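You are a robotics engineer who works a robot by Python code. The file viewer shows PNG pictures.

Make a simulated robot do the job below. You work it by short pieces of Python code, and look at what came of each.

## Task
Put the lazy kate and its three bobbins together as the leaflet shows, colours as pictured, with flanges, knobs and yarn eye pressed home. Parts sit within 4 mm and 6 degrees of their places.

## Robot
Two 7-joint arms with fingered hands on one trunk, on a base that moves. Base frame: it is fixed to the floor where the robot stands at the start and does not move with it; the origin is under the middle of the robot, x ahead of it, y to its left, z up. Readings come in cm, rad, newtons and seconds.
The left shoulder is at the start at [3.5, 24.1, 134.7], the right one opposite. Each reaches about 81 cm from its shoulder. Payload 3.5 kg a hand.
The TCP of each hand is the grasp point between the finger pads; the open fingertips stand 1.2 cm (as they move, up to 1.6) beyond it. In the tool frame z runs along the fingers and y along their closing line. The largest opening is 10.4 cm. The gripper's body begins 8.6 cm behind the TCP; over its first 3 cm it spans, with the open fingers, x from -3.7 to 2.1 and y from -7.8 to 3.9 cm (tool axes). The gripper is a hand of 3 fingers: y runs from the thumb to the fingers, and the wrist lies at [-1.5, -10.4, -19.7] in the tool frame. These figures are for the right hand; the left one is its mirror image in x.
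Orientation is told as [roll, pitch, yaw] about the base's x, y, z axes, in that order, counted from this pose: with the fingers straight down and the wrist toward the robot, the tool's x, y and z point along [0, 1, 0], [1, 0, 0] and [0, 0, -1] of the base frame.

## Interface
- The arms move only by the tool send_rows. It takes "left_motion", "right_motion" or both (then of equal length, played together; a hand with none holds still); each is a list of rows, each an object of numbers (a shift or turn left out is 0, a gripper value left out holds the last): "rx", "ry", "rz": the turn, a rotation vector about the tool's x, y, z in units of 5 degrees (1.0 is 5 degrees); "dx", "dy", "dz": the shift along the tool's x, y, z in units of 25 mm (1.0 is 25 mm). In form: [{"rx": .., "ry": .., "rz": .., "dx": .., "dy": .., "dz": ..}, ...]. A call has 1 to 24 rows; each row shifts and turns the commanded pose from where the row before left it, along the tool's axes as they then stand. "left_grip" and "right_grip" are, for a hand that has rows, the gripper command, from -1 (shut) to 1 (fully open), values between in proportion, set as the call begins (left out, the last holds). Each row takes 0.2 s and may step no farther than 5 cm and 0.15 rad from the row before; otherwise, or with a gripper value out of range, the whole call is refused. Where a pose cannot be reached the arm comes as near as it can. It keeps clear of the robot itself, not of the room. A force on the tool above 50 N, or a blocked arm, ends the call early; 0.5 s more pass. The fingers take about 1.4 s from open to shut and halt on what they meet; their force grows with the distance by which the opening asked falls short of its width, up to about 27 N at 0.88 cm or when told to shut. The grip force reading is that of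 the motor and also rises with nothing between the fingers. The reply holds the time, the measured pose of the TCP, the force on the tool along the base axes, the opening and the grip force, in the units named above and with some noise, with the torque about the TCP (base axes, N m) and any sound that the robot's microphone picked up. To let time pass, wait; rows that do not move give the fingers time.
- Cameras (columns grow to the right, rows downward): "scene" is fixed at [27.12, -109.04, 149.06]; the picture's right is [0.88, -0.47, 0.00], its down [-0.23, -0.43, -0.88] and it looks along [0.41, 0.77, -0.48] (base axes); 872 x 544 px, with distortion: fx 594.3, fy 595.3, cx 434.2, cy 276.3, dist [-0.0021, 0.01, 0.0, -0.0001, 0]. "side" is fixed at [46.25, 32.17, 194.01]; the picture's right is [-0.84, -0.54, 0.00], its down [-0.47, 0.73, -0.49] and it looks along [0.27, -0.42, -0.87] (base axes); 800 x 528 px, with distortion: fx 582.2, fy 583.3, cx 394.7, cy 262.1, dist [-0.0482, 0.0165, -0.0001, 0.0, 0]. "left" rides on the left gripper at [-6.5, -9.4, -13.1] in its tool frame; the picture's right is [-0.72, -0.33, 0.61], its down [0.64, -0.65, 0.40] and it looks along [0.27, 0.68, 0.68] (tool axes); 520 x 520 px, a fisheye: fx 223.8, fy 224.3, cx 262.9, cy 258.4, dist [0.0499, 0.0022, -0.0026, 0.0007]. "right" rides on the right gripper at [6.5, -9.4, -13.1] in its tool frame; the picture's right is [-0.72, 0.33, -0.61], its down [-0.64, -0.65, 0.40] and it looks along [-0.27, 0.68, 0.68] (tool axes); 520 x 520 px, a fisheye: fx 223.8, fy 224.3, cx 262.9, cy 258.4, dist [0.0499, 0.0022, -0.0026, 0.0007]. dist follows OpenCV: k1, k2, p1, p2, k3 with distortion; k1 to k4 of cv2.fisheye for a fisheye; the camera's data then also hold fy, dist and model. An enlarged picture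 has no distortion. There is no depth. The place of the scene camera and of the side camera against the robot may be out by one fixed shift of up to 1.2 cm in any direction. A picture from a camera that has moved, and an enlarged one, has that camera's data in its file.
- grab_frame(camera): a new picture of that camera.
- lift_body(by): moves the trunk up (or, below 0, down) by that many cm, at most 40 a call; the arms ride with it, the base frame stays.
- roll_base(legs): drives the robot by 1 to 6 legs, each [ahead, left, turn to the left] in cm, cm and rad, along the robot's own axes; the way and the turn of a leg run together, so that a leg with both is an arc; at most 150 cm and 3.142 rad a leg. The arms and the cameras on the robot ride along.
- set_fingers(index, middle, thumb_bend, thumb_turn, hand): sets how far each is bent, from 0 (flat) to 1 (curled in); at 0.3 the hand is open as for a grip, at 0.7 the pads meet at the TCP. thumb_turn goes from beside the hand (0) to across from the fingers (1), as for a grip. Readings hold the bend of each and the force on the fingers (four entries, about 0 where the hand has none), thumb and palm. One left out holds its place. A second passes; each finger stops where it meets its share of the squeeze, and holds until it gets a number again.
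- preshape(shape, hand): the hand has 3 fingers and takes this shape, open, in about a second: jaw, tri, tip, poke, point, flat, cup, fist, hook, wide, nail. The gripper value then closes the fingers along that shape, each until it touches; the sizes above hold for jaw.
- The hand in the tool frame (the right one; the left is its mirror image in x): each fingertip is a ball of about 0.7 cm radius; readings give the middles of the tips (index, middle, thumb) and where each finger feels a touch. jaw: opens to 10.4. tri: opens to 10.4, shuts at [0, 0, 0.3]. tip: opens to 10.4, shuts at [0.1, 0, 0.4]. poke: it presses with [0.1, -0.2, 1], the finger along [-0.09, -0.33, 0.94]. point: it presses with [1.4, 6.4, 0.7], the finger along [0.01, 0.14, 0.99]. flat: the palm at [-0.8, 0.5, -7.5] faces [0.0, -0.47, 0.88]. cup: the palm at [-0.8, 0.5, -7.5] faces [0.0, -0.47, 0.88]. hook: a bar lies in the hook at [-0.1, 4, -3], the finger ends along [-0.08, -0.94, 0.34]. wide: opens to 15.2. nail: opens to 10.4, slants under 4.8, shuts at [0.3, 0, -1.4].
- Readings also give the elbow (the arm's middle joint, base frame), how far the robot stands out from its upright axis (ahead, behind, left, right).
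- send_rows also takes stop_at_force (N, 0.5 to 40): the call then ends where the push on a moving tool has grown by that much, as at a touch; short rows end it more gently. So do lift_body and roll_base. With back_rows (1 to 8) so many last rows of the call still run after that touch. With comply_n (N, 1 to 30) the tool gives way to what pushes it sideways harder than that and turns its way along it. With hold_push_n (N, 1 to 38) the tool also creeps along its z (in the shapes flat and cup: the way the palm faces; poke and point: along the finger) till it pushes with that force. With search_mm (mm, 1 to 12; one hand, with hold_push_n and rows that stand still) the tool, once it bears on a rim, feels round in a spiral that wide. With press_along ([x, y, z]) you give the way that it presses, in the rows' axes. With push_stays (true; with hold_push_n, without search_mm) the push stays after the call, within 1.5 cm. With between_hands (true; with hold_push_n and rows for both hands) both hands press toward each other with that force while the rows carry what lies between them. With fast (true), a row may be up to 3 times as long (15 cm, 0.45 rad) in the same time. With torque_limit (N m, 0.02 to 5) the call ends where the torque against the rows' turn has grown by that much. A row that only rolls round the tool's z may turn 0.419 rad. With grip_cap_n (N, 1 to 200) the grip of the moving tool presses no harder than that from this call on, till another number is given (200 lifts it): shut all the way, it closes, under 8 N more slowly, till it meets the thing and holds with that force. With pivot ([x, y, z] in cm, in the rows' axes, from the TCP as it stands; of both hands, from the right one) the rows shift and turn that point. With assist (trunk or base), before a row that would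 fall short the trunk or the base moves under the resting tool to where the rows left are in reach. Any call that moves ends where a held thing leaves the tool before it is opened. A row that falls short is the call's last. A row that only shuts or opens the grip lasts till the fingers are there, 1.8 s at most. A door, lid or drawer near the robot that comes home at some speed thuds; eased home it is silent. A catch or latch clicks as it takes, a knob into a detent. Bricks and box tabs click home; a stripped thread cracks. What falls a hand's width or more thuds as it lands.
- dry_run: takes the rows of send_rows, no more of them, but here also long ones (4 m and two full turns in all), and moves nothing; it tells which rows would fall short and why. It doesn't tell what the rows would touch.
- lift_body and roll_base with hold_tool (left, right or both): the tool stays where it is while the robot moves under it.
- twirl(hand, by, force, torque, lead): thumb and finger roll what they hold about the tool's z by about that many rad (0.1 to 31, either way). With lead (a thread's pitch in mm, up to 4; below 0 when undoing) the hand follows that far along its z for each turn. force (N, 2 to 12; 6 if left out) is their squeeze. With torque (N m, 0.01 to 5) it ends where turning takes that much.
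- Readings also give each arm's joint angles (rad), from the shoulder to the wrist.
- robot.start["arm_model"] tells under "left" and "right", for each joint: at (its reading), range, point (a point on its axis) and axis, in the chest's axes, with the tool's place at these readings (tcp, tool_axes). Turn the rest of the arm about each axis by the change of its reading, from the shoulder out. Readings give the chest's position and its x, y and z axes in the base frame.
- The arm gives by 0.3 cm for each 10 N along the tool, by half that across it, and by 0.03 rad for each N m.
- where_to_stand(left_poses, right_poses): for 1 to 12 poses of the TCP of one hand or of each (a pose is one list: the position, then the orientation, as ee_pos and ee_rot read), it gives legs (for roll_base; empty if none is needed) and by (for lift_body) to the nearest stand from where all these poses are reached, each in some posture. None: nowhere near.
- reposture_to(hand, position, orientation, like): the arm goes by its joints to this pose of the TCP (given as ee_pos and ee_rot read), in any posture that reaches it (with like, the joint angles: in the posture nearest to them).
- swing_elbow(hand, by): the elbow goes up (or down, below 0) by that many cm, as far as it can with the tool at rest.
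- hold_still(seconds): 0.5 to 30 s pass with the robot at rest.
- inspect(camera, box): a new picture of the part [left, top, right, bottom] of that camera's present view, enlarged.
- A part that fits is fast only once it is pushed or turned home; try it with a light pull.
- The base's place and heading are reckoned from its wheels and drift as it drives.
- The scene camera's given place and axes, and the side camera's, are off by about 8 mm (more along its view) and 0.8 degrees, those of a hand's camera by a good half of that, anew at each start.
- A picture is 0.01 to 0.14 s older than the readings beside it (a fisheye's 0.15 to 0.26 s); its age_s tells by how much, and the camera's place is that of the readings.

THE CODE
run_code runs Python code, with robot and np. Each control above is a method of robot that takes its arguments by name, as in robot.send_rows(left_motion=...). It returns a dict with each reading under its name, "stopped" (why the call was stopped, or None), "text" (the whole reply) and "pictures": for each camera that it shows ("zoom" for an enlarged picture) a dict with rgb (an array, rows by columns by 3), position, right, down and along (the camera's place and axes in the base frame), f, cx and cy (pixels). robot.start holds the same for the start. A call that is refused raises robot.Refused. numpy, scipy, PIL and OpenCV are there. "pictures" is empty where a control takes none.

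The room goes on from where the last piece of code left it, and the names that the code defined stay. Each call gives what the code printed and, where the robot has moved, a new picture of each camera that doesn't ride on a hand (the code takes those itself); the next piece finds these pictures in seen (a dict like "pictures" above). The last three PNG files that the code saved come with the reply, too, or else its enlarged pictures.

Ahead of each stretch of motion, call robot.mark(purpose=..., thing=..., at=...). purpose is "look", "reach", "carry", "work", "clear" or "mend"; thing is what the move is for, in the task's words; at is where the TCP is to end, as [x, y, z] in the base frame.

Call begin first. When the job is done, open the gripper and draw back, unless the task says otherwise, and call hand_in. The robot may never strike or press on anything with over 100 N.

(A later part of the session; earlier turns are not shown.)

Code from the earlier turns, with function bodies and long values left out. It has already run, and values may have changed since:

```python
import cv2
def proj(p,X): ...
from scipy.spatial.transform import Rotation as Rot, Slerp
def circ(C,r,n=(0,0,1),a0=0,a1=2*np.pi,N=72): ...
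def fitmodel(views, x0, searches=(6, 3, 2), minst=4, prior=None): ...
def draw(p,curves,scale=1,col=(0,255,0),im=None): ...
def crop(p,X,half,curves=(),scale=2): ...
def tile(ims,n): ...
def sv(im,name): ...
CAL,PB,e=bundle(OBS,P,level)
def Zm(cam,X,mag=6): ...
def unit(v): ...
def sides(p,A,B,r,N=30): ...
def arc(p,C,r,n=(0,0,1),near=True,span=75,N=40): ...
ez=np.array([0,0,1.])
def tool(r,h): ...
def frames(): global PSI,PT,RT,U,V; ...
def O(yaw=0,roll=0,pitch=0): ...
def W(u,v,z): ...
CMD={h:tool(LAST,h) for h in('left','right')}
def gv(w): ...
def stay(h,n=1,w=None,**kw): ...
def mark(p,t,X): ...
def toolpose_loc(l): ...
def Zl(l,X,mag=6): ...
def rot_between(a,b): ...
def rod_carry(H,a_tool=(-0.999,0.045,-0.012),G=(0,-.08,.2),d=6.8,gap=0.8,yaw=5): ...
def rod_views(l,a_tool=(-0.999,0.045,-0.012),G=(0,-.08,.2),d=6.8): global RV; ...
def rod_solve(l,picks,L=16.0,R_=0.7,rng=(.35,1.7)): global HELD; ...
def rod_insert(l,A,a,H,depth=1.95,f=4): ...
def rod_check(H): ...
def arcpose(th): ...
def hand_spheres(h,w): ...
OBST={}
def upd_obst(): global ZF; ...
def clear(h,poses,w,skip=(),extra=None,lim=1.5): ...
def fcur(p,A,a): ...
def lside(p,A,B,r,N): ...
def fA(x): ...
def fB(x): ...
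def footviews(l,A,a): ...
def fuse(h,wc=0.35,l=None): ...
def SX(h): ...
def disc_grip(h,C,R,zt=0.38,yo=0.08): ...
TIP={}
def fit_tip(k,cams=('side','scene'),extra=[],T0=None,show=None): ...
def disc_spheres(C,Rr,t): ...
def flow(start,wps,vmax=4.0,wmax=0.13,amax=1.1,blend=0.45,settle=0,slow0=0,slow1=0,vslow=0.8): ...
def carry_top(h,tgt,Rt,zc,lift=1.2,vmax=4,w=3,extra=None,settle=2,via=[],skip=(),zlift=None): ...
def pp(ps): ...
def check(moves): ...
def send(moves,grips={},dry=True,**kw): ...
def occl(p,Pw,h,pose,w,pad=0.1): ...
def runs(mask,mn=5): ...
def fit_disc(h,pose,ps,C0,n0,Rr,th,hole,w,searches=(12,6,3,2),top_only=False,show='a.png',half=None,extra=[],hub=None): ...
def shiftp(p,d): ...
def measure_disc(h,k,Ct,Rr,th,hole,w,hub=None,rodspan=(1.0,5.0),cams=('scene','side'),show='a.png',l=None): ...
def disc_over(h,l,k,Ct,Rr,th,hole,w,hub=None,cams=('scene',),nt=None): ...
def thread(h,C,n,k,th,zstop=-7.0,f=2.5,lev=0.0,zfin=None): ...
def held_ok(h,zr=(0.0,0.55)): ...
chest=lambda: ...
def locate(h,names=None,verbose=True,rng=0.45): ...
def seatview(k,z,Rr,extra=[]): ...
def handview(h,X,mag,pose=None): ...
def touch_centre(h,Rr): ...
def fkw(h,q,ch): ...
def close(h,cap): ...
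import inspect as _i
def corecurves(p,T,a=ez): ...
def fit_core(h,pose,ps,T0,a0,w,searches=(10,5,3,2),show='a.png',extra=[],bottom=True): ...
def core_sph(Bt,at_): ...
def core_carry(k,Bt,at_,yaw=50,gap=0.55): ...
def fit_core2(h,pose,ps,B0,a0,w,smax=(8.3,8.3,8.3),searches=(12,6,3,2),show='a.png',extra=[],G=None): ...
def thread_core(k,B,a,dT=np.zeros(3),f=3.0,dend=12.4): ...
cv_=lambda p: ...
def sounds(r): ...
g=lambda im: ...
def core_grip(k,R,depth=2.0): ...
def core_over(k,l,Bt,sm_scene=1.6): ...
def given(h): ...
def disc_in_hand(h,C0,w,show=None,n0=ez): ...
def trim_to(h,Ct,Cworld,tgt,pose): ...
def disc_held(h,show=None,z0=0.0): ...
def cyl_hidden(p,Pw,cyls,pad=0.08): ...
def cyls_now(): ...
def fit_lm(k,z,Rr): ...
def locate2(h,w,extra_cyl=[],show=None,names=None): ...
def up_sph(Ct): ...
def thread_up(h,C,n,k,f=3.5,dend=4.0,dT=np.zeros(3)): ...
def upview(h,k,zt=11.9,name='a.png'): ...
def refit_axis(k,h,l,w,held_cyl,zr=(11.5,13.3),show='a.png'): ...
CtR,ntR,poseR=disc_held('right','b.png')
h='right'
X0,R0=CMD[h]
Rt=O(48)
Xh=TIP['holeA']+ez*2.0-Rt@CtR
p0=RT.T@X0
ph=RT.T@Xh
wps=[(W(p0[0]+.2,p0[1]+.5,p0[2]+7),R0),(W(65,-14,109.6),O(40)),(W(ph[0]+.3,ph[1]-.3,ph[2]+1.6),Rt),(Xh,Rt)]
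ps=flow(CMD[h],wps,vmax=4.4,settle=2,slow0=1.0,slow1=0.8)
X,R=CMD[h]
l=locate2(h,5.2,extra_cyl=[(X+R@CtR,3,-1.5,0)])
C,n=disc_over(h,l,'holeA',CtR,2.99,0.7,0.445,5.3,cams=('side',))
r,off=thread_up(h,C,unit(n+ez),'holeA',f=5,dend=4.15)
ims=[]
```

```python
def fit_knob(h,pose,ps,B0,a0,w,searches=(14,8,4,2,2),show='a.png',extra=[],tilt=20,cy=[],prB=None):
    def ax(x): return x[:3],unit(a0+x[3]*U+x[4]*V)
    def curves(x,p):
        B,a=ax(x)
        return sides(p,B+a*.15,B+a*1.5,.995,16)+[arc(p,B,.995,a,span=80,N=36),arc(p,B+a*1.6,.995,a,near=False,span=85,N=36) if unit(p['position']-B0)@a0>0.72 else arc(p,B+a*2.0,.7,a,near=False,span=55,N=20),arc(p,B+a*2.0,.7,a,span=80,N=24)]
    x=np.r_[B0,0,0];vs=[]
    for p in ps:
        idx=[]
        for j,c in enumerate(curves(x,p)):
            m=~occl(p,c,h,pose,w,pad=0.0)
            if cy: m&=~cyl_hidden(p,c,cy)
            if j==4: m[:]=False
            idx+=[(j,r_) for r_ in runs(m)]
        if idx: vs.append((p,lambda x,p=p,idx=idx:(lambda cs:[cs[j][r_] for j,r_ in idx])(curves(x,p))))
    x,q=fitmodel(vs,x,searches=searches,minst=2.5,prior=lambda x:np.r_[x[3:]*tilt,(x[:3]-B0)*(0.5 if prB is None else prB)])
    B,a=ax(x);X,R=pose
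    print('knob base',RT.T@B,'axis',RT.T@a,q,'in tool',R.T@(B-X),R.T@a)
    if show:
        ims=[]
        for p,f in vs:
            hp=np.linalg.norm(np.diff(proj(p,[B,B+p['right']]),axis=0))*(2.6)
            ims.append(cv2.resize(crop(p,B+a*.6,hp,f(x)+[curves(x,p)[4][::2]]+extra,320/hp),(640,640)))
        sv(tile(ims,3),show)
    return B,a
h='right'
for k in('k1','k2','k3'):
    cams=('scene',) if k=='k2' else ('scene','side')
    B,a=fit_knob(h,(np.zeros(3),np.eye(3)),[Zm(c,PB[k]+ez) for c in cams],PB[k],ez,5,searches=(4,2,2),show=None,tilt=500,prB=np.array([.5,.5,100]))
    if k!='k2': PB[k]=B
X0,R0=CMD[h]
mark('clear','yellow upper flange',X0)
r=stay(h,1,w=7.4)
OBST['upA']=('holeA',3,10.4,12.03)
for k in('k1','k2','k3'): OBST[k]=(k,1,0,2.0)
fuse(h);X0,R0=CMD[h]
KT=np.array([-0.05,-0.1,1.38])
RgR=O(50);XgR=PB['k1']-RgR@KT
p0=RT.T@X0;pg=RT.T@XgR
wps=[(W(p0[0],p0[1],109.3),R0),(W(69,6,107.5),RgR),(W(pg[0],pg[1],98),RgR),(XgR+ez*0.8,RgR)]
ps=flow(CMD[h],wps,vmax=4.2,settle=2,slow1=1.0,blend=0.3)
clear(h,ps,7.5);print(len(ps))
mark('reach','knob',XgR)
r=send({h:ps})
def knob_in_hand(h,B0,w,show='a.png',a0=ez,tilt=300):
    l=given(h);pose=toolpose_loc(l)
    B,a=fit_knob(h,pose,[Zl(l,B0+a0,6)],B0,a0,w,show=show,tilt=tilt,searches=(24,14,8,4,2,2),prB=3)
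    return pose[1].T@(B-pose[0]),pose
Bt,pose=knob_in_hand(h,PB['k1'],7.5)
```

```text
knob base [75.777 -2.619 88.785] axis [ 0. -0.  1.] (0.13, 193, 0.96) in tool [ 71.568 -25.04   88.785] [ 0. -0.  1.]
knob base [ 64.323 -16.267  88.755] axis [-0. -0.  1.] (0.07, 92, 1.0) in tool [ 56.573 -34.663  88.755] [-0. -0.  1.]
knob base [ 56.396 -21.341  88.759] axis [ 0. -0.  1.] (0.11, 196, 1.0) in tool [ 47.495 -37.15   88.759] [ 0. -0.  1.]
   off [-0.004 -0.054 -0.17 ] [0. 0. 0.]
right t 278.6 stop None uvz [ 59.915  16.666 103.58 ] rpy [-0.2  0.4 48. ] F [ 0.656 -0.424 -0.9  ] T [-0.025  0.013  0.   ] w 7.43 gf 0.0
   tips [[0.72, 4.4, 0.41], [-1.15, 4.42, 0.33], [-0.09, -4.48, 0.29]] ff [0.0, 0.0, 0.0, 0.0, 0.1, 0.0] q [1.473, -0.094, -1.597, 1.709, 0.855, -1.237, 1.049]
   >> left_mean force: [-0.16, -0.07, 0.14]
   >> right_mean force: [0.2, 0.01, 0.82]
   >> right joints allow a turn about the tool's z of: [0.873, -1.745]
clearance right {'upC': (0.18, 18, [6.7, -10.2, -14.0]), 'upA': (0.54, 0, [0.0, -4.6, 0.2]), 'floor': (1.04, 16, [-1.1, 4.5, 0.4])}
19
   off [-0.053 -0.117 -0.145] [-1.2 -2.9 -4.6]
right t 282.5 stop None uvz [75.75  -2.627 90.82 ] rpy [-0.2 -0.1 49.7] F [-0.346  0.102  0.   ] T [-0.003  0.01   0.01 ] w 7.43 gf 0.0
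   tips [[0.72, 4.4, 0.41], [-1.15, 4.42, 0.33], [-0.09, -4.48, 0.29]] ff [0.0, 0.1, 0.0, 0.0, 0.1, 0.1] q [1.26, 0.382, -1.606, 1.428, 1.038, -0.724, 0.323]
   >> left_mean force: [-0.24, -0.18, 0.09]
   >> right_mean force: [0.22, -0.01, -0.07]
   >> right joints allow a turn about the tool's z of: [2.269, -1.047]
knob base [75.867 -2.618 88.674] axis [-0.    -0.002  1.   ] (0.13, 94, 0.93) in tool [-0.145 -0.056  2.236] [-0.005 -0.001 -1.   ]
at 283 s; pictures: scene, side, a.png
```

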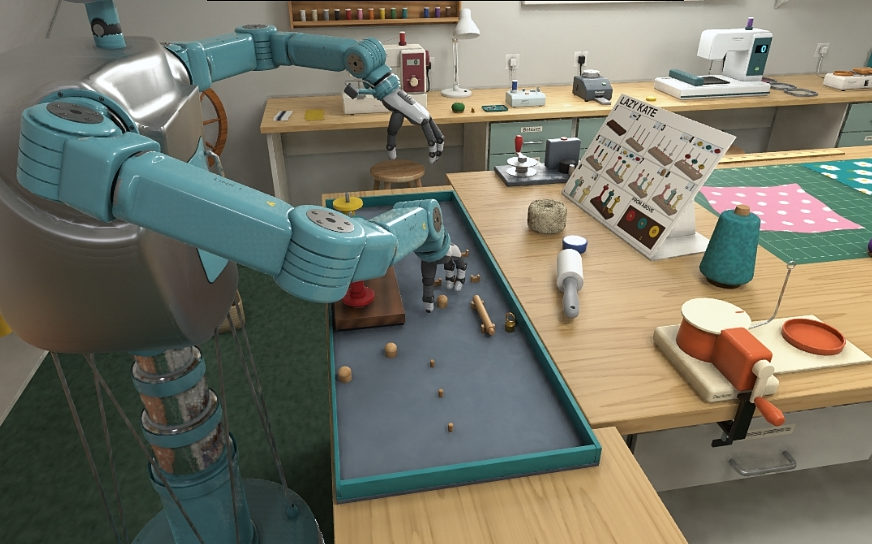

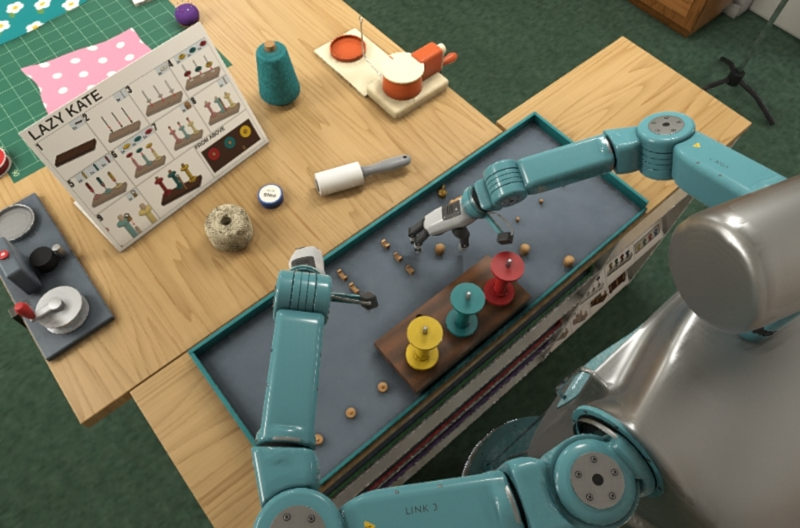

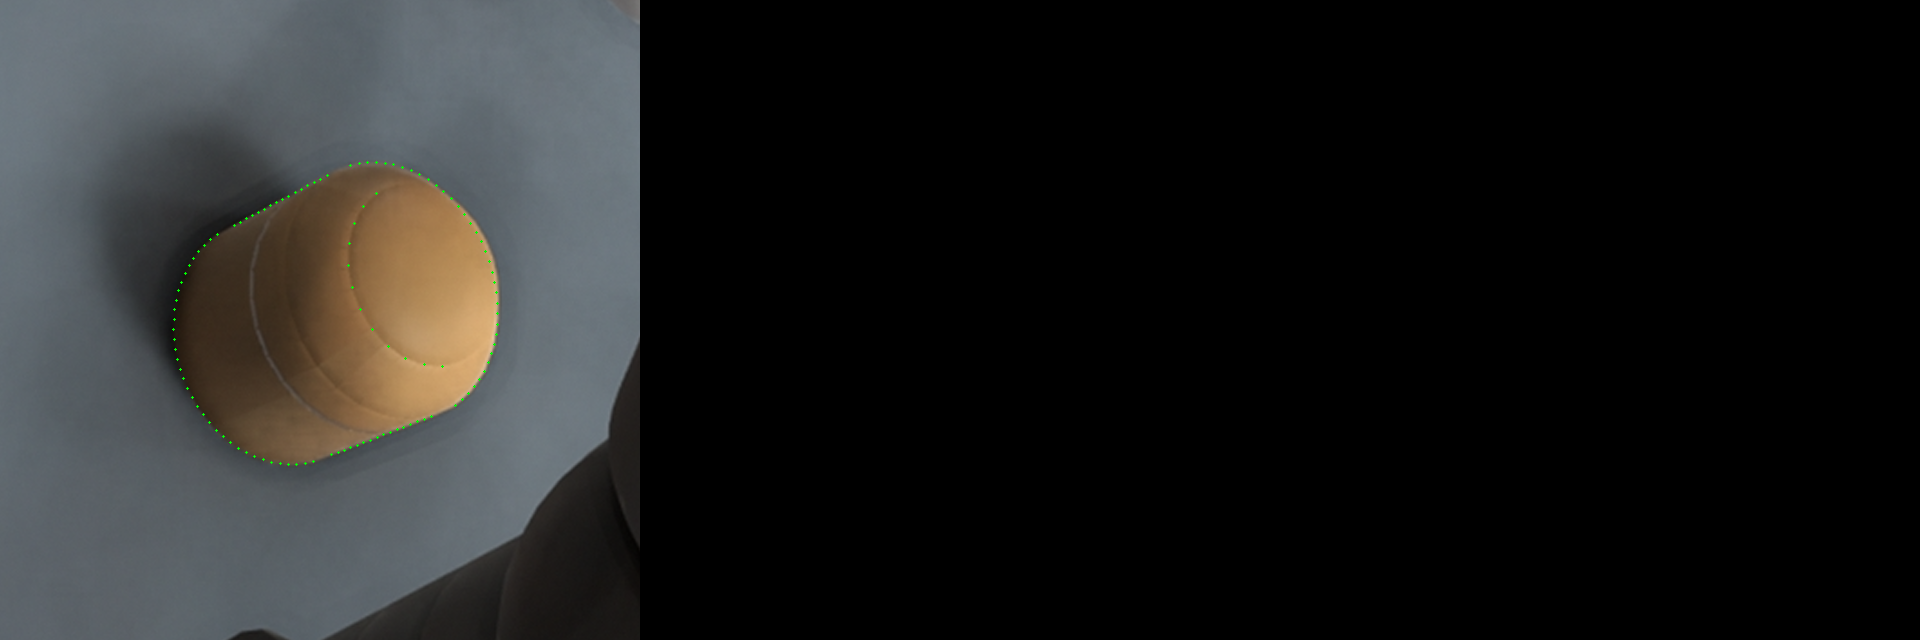

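```python
X,R=CMD[h];cp=X+R@np.array([6.7,-10.2,-14])
ims=[]
for c in('side','scene'):
    p=Zm(c,(cp+TIP['holeC'])/2,5)
    ims.append(cv2.resize(draw(p,[circ(cp,2.2,N=30),circ(PB['holeC']+ez*12.03,2.99,N=40),circ(TIP['holeC'],.25,N=10)],1),(800,530)))
sv(tile(ims,2),'a.png')
for yaw in(55,60,65):
    Rg=O(yaw);clear(h,flow(CMD[h],[(PB['k1']-Rg@KT,Rg)],vmax=1.0)[-2:],3.6,lim=3)
```

```text
clearance right {'k1': (0.65, 0, [0.0, -2.6, 0.3]), 'rodC': (2.57, 0, [6.7, -10.2, -14.0]), 'po0': (2.79, 0, [-1.2, 3.6, -0.5]), 'coC': (2.12, 0, [6.7, -10.2, -14.0]), 'upC': (0.25, 0, [6.7, -10.2, -14.0]), 'floor': (0.24, 1, [-1.1, 2.6, 0.4])}
clearance right {'k1': (0.65, 0, [0.0, -2.6, 0.3]), 'po0': (2.95, 0, [-1.2, 3.6, -0.5]), 'coC': (2.49, 0, [6.7, -10.2, -14.0]), 'upC': (0.61, 0, [6.7, -10.2, -14.0]), 'floor': (0.24, 1, [-1.1, 2.6, 0.4])}
clearance right {'k1': (0.65, 0, [0.0, -2.6, 0.3]), 'coC': (2.8, 0, [6.7, -10.2, -14.0]), 'upC': (0.92, 0, [6.7, -10.2, -14.0]), 'floor': (0.24, 1, [-1.1, 2.6, 0.4])}
at 283 s; pictures: a.png
```

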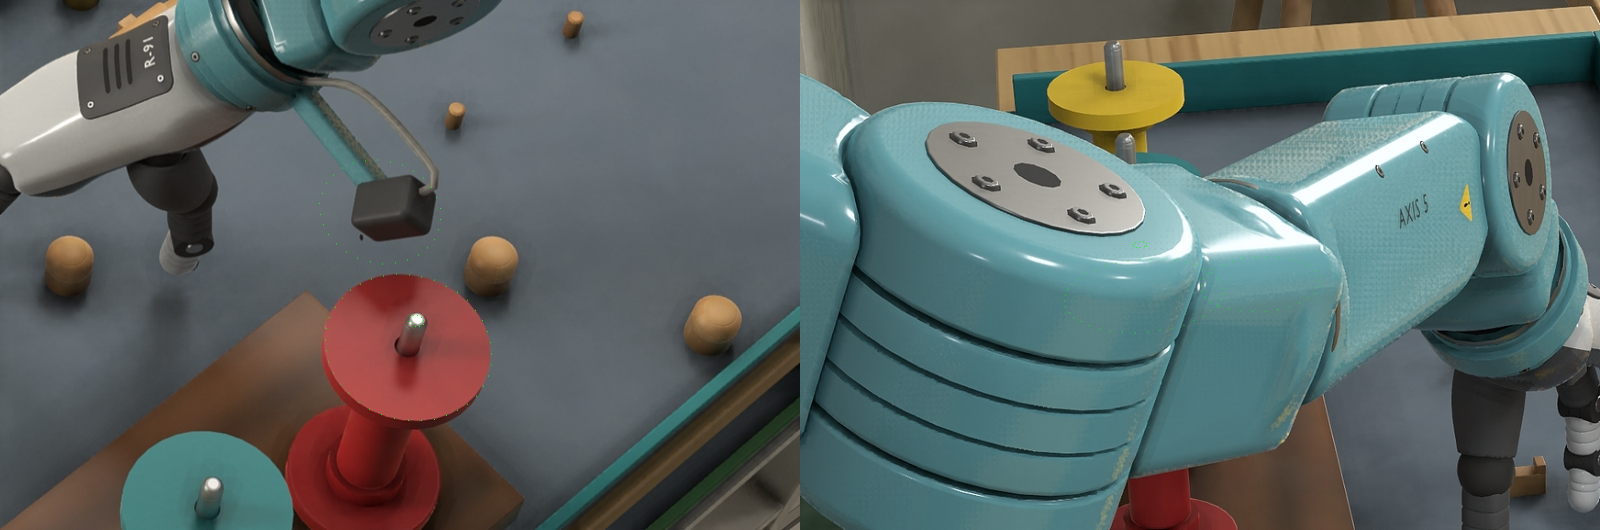

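```python
def knob_grab(k,Bt,pose,yaw,KT=KT,cap=8):
    R=pose[1];CMD[h]=(PB[k]-R@Bt,R)
    Rg=O(yaw);g=(PB[k]-Rg@KT,Rg)
    ps=flow(CMD[h],[g],vmax=0.5,wmax=0.05,settle=1)
    r=send({h:ps},{h:gv(3.4)})
    r=close(h,cap)
    held_ok(h);tc=touch_centre(h,0.97);print('touch centre',tc)
    OBST.pop(k)
    l=given(h);X,R=pose=toolpose_loc(l);B0=X+R@np.array([tc[0],tc[1],KT[2]])
    B,a=fit_knob(h,pose,[Zl(l,B0+ez,6)],B0,ez,1.3,tilt=40,searches=(20,12,6,3,2),prB=6)
    return R.T@(B-X),R.T@a
Bt,at_=knob_grab('k1',Bt,pose,54)
```

```text
off [ 0.041 -0.06  -0.065] [-1.   2.   3.5]
right t 283.7 stop None uvz [75.837 -2.569 90.1  ] rpy [ 0.1  0.1 54.2] F [-0.435  0.388  0.6  ] T [0.019 0.006 0.03 ] w 3.52 gf 0.2
   tips [[0.66, 2.44, 0.44], [-1.14, 2.46, 0.41], [0.0, -2.51, 0.32]] ff [0.0, 0.0, 0.0, 0.0, 0.1, 0.0] q [1.278, 0.374, -1.644, 1.375, 1.168, -0.67, 0.166]
   >> right joints allow a turn about the tool's z of: [2.269, -1.047]
   off [ 0.054 -0.067 -0.045] [-1.   2.   0.5]
right t 285.0 stop None uvz [75.849 -2.575 90.12 ] rpy [ 0.1  0.1 54. ] F [-0.412 -0.024  0.4  ] T [0. 0. 0.] w 1.44 gf 5.4
   tips [[0.64, 1.33, 0.4], [-1.07, 1.16, 0.4], [0.02, -1.58, 0.34]] ff [3.2, 0.9, 0.1, 0.1, 4.0, 0.1] q [1.279, 0.374, -1.644, 1.377, 1.168, -0.672, 0.166]
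   >> left_mean force: [0.07, -0.15, 0.08]
   >> right_mean force: [-0.04, -0.15, 0.14]
   >> right_touch: [[0.47, 0.78, 0.37], [-0.66, 0.78, 0.24], [0.02, -0.91, 0.37]]
   >> right joints allow a turn about the tool's z of: [2.269, -1.047]
   off [ 0.044 -0.069 -0.055] [-1.   2.   0.5]
right t 285.6 stop None uvz [75.84  -2.578 90.11 ] rpy [ 0.1  0.1 54. ] F [-0.645 -0.62   0.6  ] T [-0.006  0.019  0.01 ] w 1.18 gf 6.5
   tips [[0.64, 1.33, 0.4], [-1.07, 1.16, 0.4], [0.01, -1.49, 0.27]] ff [4.8, 1.5, 0.0, 0.1, 6.1, 0.0] q [1.278, 0.374, -1.644, 1.377, 1.168, -0.67, 0.166]
   >> left_mean force: [-0.28, -0.07, 0.03]
   >> right_mean force: [-0.06, 0.15, -0.12]
   >> right_touch: [[0.51, 0.89, 0.39], [-0.76, 0.78, 0.32], [-0.03, -0.85, 0.3]]
   >> right joints allow a turn about the tool's z of: [2.269, -1.047]
touch centre [-0.062  0.113]
knob base [75.836 -2.658 88.882] axis [-0.082 -0.009  0.997] (0.22, 56, 0.88) in tool [-0.099 -0.023  1.235] [ 0.064 -0.057 -0.996]
at 286 s; pictures: scene, side, a.png
```

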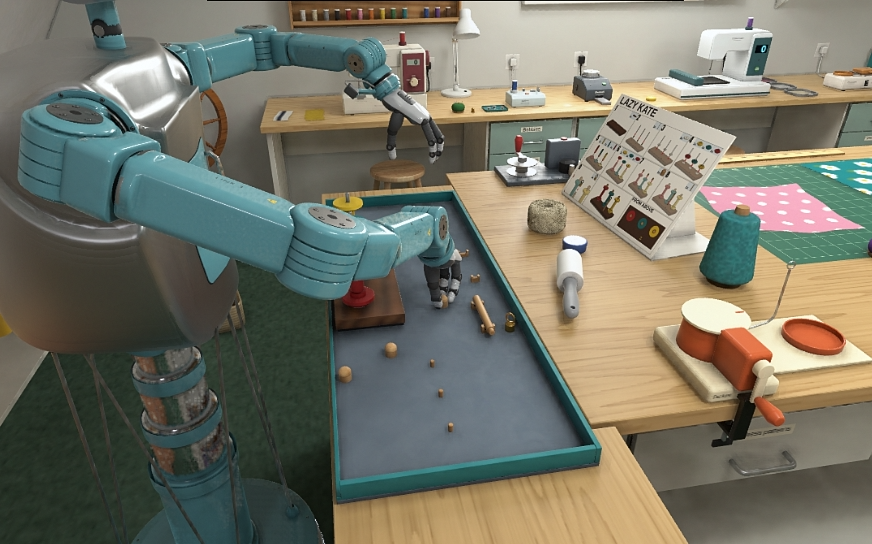

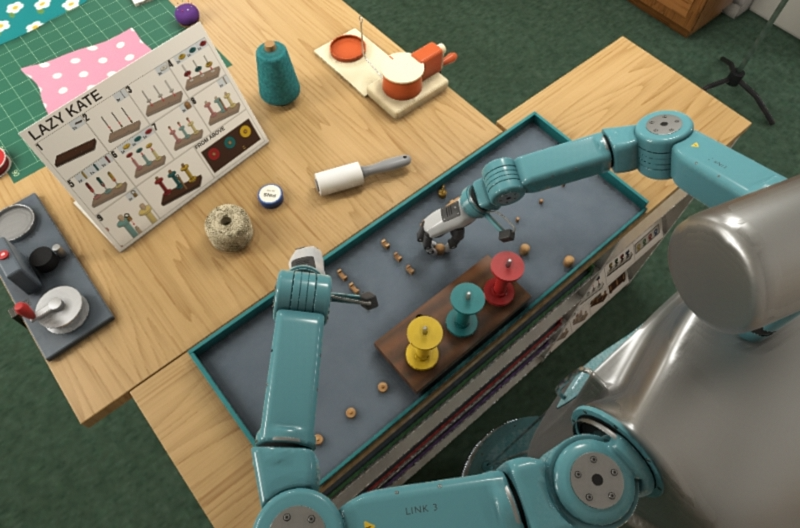

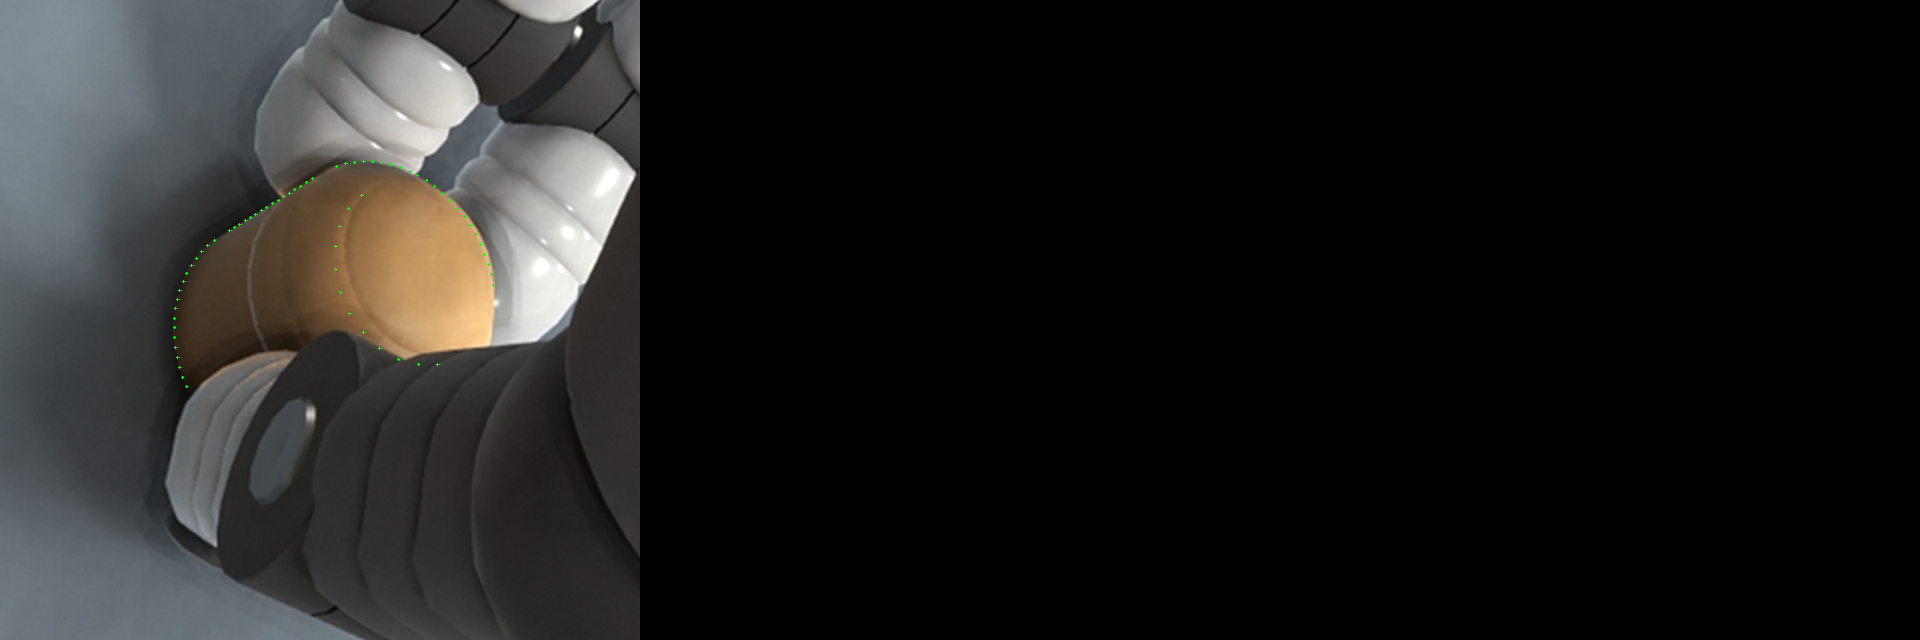

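```python
src_k=_i.getsource(fit_knob).replace("if j==4: m[:]=False","if j==4 and p['cam'] not in('left','right'): m[:]=False").replace("minst=2.5","minst=1.5")
exec(src_k)
def clear_ok(h,ps,w,extra=None,lim=0.8,ign=()):
    import io,contextlib,ast
    b=io.StringIO()
    with contextlib.redirect_stdout(b): clear(h,ps,w,extra=extra,lim=1.5)
    s=b.getvalue();print(s.strip());d=ast.literal_eval(s[s.index('{'):])
    bad={k:v for k,v in d.items() if v[0]<lim and k not in ign}
    if bad: raise RuntimeError('too close: %s'%bad)
Bt=np.array([-0.08,0.03,1.35])
def knob_sph(Bt): return np.array([np.r_[Bt-[0,0,1],1.0]])
for k in 'ABC':
    Cc,n_=fit_disc('right',(np.zeros(3),np.eye(3)),[Zm('side',PB['hole'+k]+ez*12)],PB['hole'+k]+ez*12.03,ez,2.99,0.7,0,5,searches=(4,3,2),show=None)
ims=[]
fit_tip('holeA',show=ims)
fuse(h);X0,R0=CMD[h]
Rt=O(48);Xh=TIP['holeA']+ez*0.45-Rt@Bt;p0=RT.T@X0;ph=RT.T@Xh
wps=[(W(p0[0],p0[1],p0[2]+11),R0),(W(68,8,109),Rt),(W(ph[0]+.4,ph[1]-.3,ph[2]+1.5),Rt),(Xh,Rt)]
ps=flow(CMD[h],wps,vmax=4.0,settle=2,slow0=1.0,slow1=0.8)
print(len(ps),ph);clear_ok(h,ps,1.3,extra=knob_sph(Bt),ign=('floor','rodA','upC'))
mark('carry','knob',Xh)
r=send({h:ps}); print(r['stopped']);held_ok(h)
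def knob_over(k,Bt,cams=('side','scene')):
    l=locate2(h,1.3);X,R=pose=toolpose_loc(l);CMD[h]=pose
    tc=touch_centre(h,0.97);print('touch centre',tc)
    B0=X+R@Bt;T=TIP[k];ar=unit(T-PB[k])
    ps_=[Zl(l,B0+ez*.3,6)]+[Zm(c,B0+ez*.5) for c in cams]
    B,a=fit_knob(h,pose,ps_,B0,-R[:,2],1.3,tilt=40,searches=(14,8,4,2,2),prB=4,extra=[circ(T,.25,N=10)]+sides(ps_[0],T-ar*2,T-ar*.3,.395,12)+[circ(PB[k]+ar*12.03,2.99,N=80)])
    print('base-tip',RT.T@(B-T));return B,a,l
B,a,l=knob_over('holeA',Bt)
```

```text
disc top [ 59.818  16.458 103.759] normal [-0.004 -0.     1.   ] (0.14, 123, 0.98) in tool [ 62.006  -2.079 103.759] [-0.004  0.001  1.   ]
disc top [ 59.852   6.509 103.759] normal [-0.002  0.001  1.   ] (0.13, 125, 1.0) in tool [ 59.079 -11.589 103.759] [-0.002  0.001  1.   ]
disc top [ 59.904  -3.441 103.734] normal [0.001 0.001 1.   ] (0.12, 130, 0.99) in tool [ 56.169 -21.103 103.734] [0.001 0.001 1.   ]
holeA tip [-0.026  0.008 13.993] 0.3916522510550248 (0.11, 76, 1.0)
18 [ 59.754  16.56  107.48 ]
clearance right {'rodA': (0.44, 15, [-0.1, 0.0, 0.4]), 'upC': (0.6, 0, [6.7, -10.2, -14.0]), 'floor': (0.26, 0, [-0.1, 0.0, 0.4])}
   off [-0.08 -0.2   0.02] [2.7 1.6 7.3]
right t 289.3 stop None uvz [ 59.675  16.361 107.5  ] rpy [ 0.2 -0.1 48.4] F [-0.662  0.108 -1.   ] T [ 0.032 -0.001  0.02 ] w 1.12 gf 7.9
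   tips [[0.73, 1.4, 0.47], [-1.09, 1.09, 0.22], [0.18, -1.53, 0.29]] ff [6.2, 2.4, 0.1, 0.0, 7.5, 0.1] q [1.592, -0.08, -1.569, 1.749, 0.965, -1.241, 1.073]
   >> left_mean force: [0.01, 0.08, -0.08]
   >> right_mean force: [-0.06, -0.03, -0.3]
   >> right_touch: [[0.53, 0.97, 0.37], [-0.62, 0.67, 0.25], [0.12, -0.98, 0.31]]
   >> right joints allow a turn about the tool's z of: [0.873, -1.745]
None
locate2 4 (0.27, 375, 0.86) shift [-0.013  0.033  0.279] [-0.1 -4.3 -0. ] TCP [ 59.547  16.408 107.632] minus reading [-0.127  0.048  0.132] minus CMD [-0.207 -0.152  0.152]
touch centre [0.141 0.038]
knob base [ 59.679  16.339 106.136] axis [-0.079  0.057  0.995] (0.26, 159, 0.89) in tool [-0.15   0.042  1.496] [ 0.101 -0.014 -0.995]
base-tip [-0.154 -0.19   0.456]
at 289 s; pictures: scene, side, a.png
```

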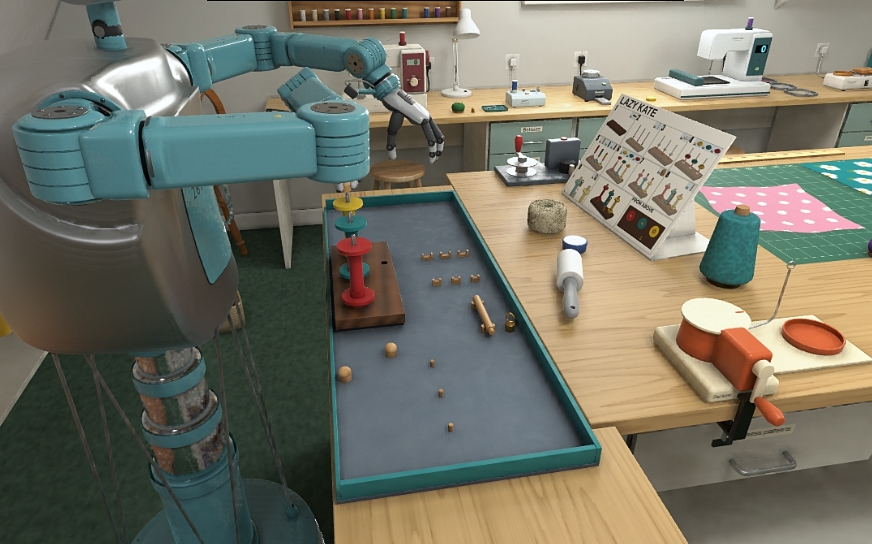

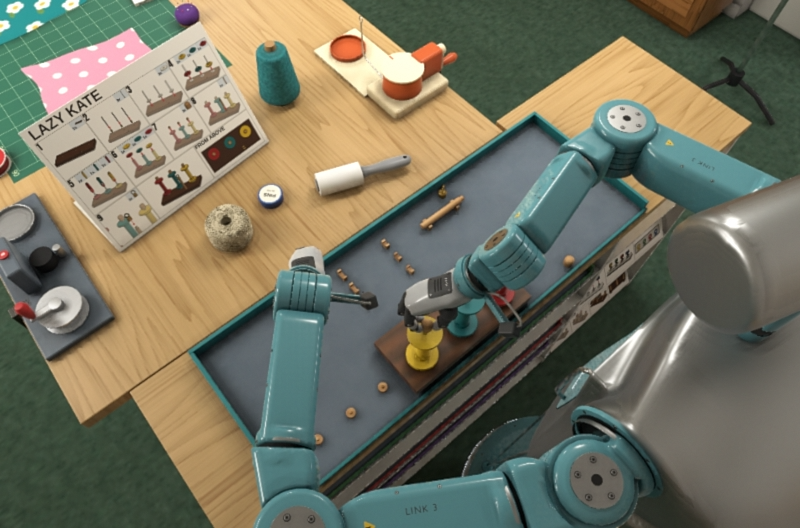

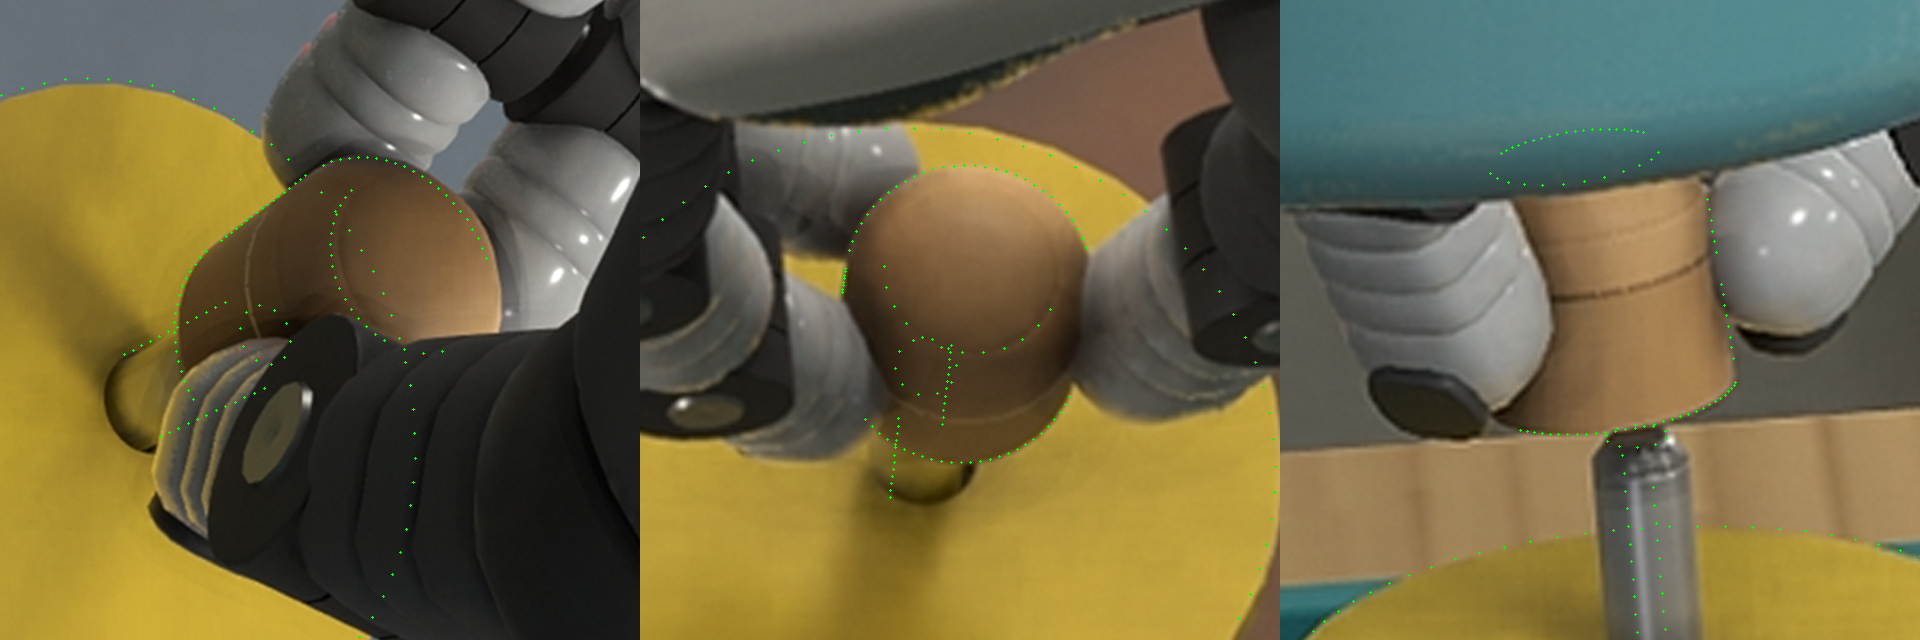

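```python
def thread_knob(k,B,a,f=5,dend=1.7,T=None,ar=None,name='knob'):
    X,R=CMD[h];T=TIP[k] if T is None else T;ar=unit(T-PB[k]) if ar is None else ar
    dR=rot_between(a,ar);R1_=dR@R;off=dR@(X-B)
    Hf=Rot.from_rotvec(0.5*Rot.from_matrix(dR).as_rotvec()).as_matrix()
    ps=[((B+T+ar*.35)/2+Hf@(X-B),Hf@R)]
    ds=[0.33,0.2,0.05,-0.1,-0.3,-0.5,-0.7,-0.9,-1.1,-1.3,-1.5]
    ds=[d for d in ds if d>-dend+0.1]+[-dend]
    ps+=[(T+ar*d+off,R1_) for d in ds]
    mark('work',name,ps[-1][0])
    r=send({h:ps},stop_at_force=f)
    print('base below tip',-(tool(r,h)[0]-off-T)@ez,sounds(r))
    return r,off
def knobview(k,d=1.2,name='a.png'):
    T=TIP[k];ar=unit(T-PB[k]);B=T-ar*d;ims=[]
    for c in(h,'side','scene'):
        p=Zm(c,B+ez*.5);hp=np.linalg.norm(np.diff(proj(p,[B,B+p['right']]),axis=0))*2.6
        ims.append(cv2.resize(crop(p,B+ar*.6,hp,sides(p,B,B+ar*1.6,1,8)+[arc(p,B,1,ar,span=85,N=18),circ(B+ar*2,.7,ar,N=16)],320/hp),(640,640)))
    sv(tile(ims,3),name)
r,off=thread_knob('holeA',B,a)
knobview('holeA')
```

```text
right t 292.5 stop stopped in row 13 (right hand): the force on the tool changed by as much as was asked; the commanded pose now lies on the row's line, as far along as the tool got uvz [ 60.035  16.515 105.85 ] rpy [ 5.4  0.3 48.5] F [ 0.113 -0.698  1.4  ] T [0.019 0.006 0.03 ] w 1.22 gf 7.9
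   tips [[0.55, 1.28, 0.37], [-1.09, 1.09, 0.22], [0.09, -1.36, 0.27]] ff [6.4, 2.0, 0.0, 0.0, 7.5, 0.0] q [1.522, -0.04, -1.562, 1.724, 0.969, -1.161, 1.042]
   >> right_touch: [[0.38, 0.9, 0.43], [-0.81, 0.72, 0.25], [0.12, -0.92, 0.23]]
   >> right joints allow a turn about the tool's z of: [1.047, -1.745]
   >> heard: snap
   >> stopped in row 13 (right hand): the force on the tool changed by as much as was asked; the commanded pose now lies on the row's line, as far along as the tool got
base below tip 1.3337337832194294 ['heard: snap']
at 293 s; pictures: scene, side, a.png
```

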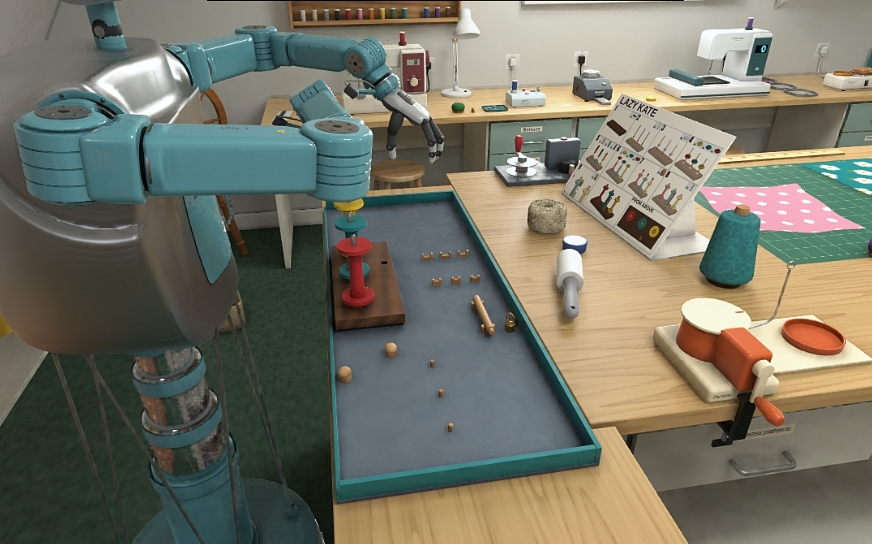

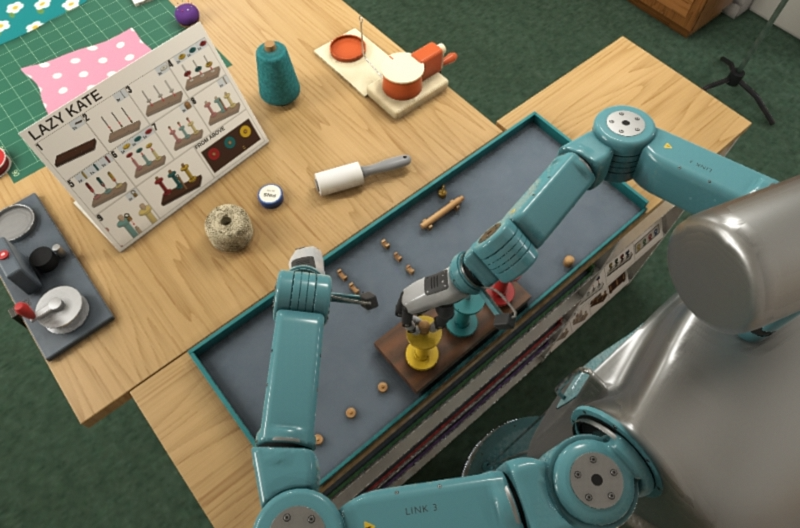

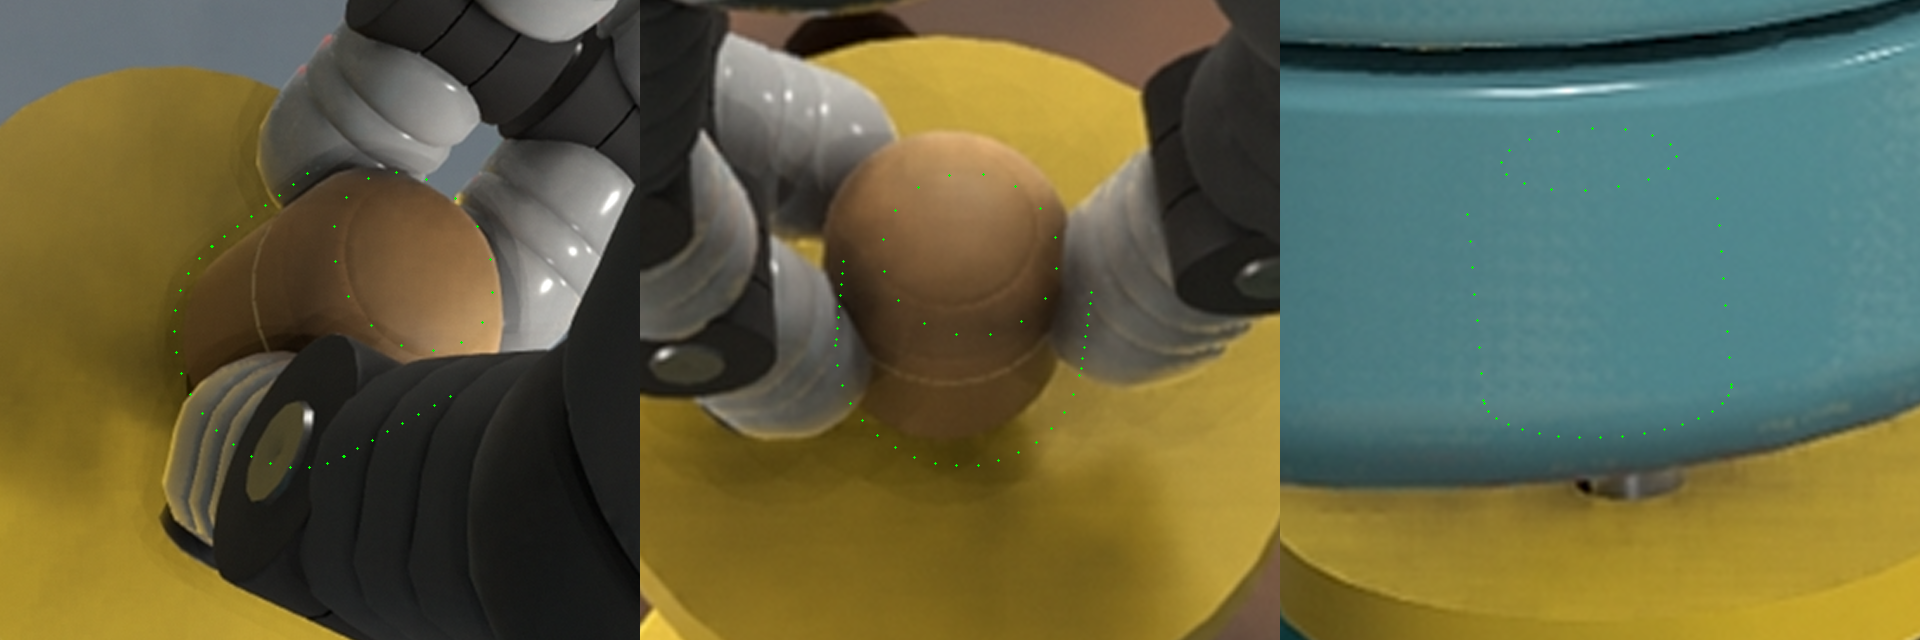

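```python
X0,R0=CMD[h]
mark('clear','knob',X0)
r=stay(h,1,w=4.4)
OBST['knA']=('holeA',1,12.8,14.85)
fuse(h);X0,R0=CMD[h]
RgR=O(55);XgR=PB['k2']-RgR@KT
p0=RT.T@X0;pg=RT.T@XgR
wps=[(W(p0[0],p0[1],110.2),R0),(W(66,-3,109),RgR),(W(pg[0]+.5,pg[1],102),RgR),(XgR+ez*0.8,RgR)]
ps=flow(CMD[h],wps,vmax=4.2,settle=2,slow1=1.0,blend=0.35)
clear_ok(h,ps,4.4,ign=('k2','knA','floor'));print(len(ps))
mark('reach','knob',XgR)
r=send({h:ps})
Bt,pose=knob_in_hand(h,PB['k2'],4.4)
B0=TIP['holeA']-ez*1.2
B_,a_=fit_knob(h,pose,[Zm(c,B0+ez) for c in('side','scene')],B0,ez,4.4,show='b.png')
print(RT.T@(B_-PB['holeA']))
```

```text
off [ 0.04  -0.061 -0.13 ] [-0.7 -0.7 -4. ]
right t 294.1 stop None uvz [ 60.075  16.454 105.72 ] rpy [ 5.4  0.3 48.3] F [0.908 1.121 0.4  ] T [ 0.004  0.022 -0.01 ] w 4.15 gf 0.0
   tips [[0.61, 2.89, 0.3], [-1.04, 2.92, 0.43], [0.02, -3.07, 0.29]] ff [0.1, 0.0, 0.1, 0.0, 0.0, 0.0] q [1.522, -0.04, -1.562, 1.724, 0.969, -1.161, 1.042]
   >> left_mean force: [0.01, 0.17, 0.09]
   >> right_mean force: [0.04, 0.15, 0.8]
   >> right joints allow a turn about the tool's z of: [1.047, -1.745]
clearance right {'k2': (1.05, 18, [0.0, -3.0, 0.3]), 'upA': (1.1, 0, [-1.1, 3.0, 0.4]), 'knA': (1.05, 0, [0.0, -3.0, 0.3]), 'floor': (1.01, 18, [-1.1, 3.0, 0.4])}
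21
   off [-0.222 -0.171 -0.035] [-0.2  1.4 -6.9]
right t 298.4 stop None uvz [ 64.112 -16.34   90.9  ] rpy [ 0.1  0.1 54.6] F [ 0.477  0.149 -0.5  ] T [-0.01  -0.035 -0.04 ] w 4.17 gf 0.1
   tips [[0.61, 2.89, 0.3], [-1.04, 2.92, 0.43], [0.02, -3.07, 0.29]] ff [0.1, 0.0, 0.0, 0.0, 0.1, 0.0] q [1.185, 0.958, -1.649, 2.016, 0.955, -0.656, 0.278]
   >> left_mean force: [0.47, -0.03, 0.05]
   >> right_mean force: [-0.39, 0.59, -0.11]
   >> right joints allow a turn about the tool's z of: [2.443, -3.316]
knob base [ 64.458 -16.259  88.71 ] axis [-0. -0.  1.] (0.17, 113, 0.93) in tool [-0.282  0.117  2.197] [ 0.002 -0.002 -1.   ]
knob base [ 59.862  16.496 104.597] axis [ 0.001 -0.005  1.   ] (0.25, 195, 0.99) in tool [ 22.456  24.145 -13.679] [-0.002 -0.005 -1.   ]
[ 0.002 -0.026 12.909]
at 298 s; pictures: scene, side, a.png, b.png
```

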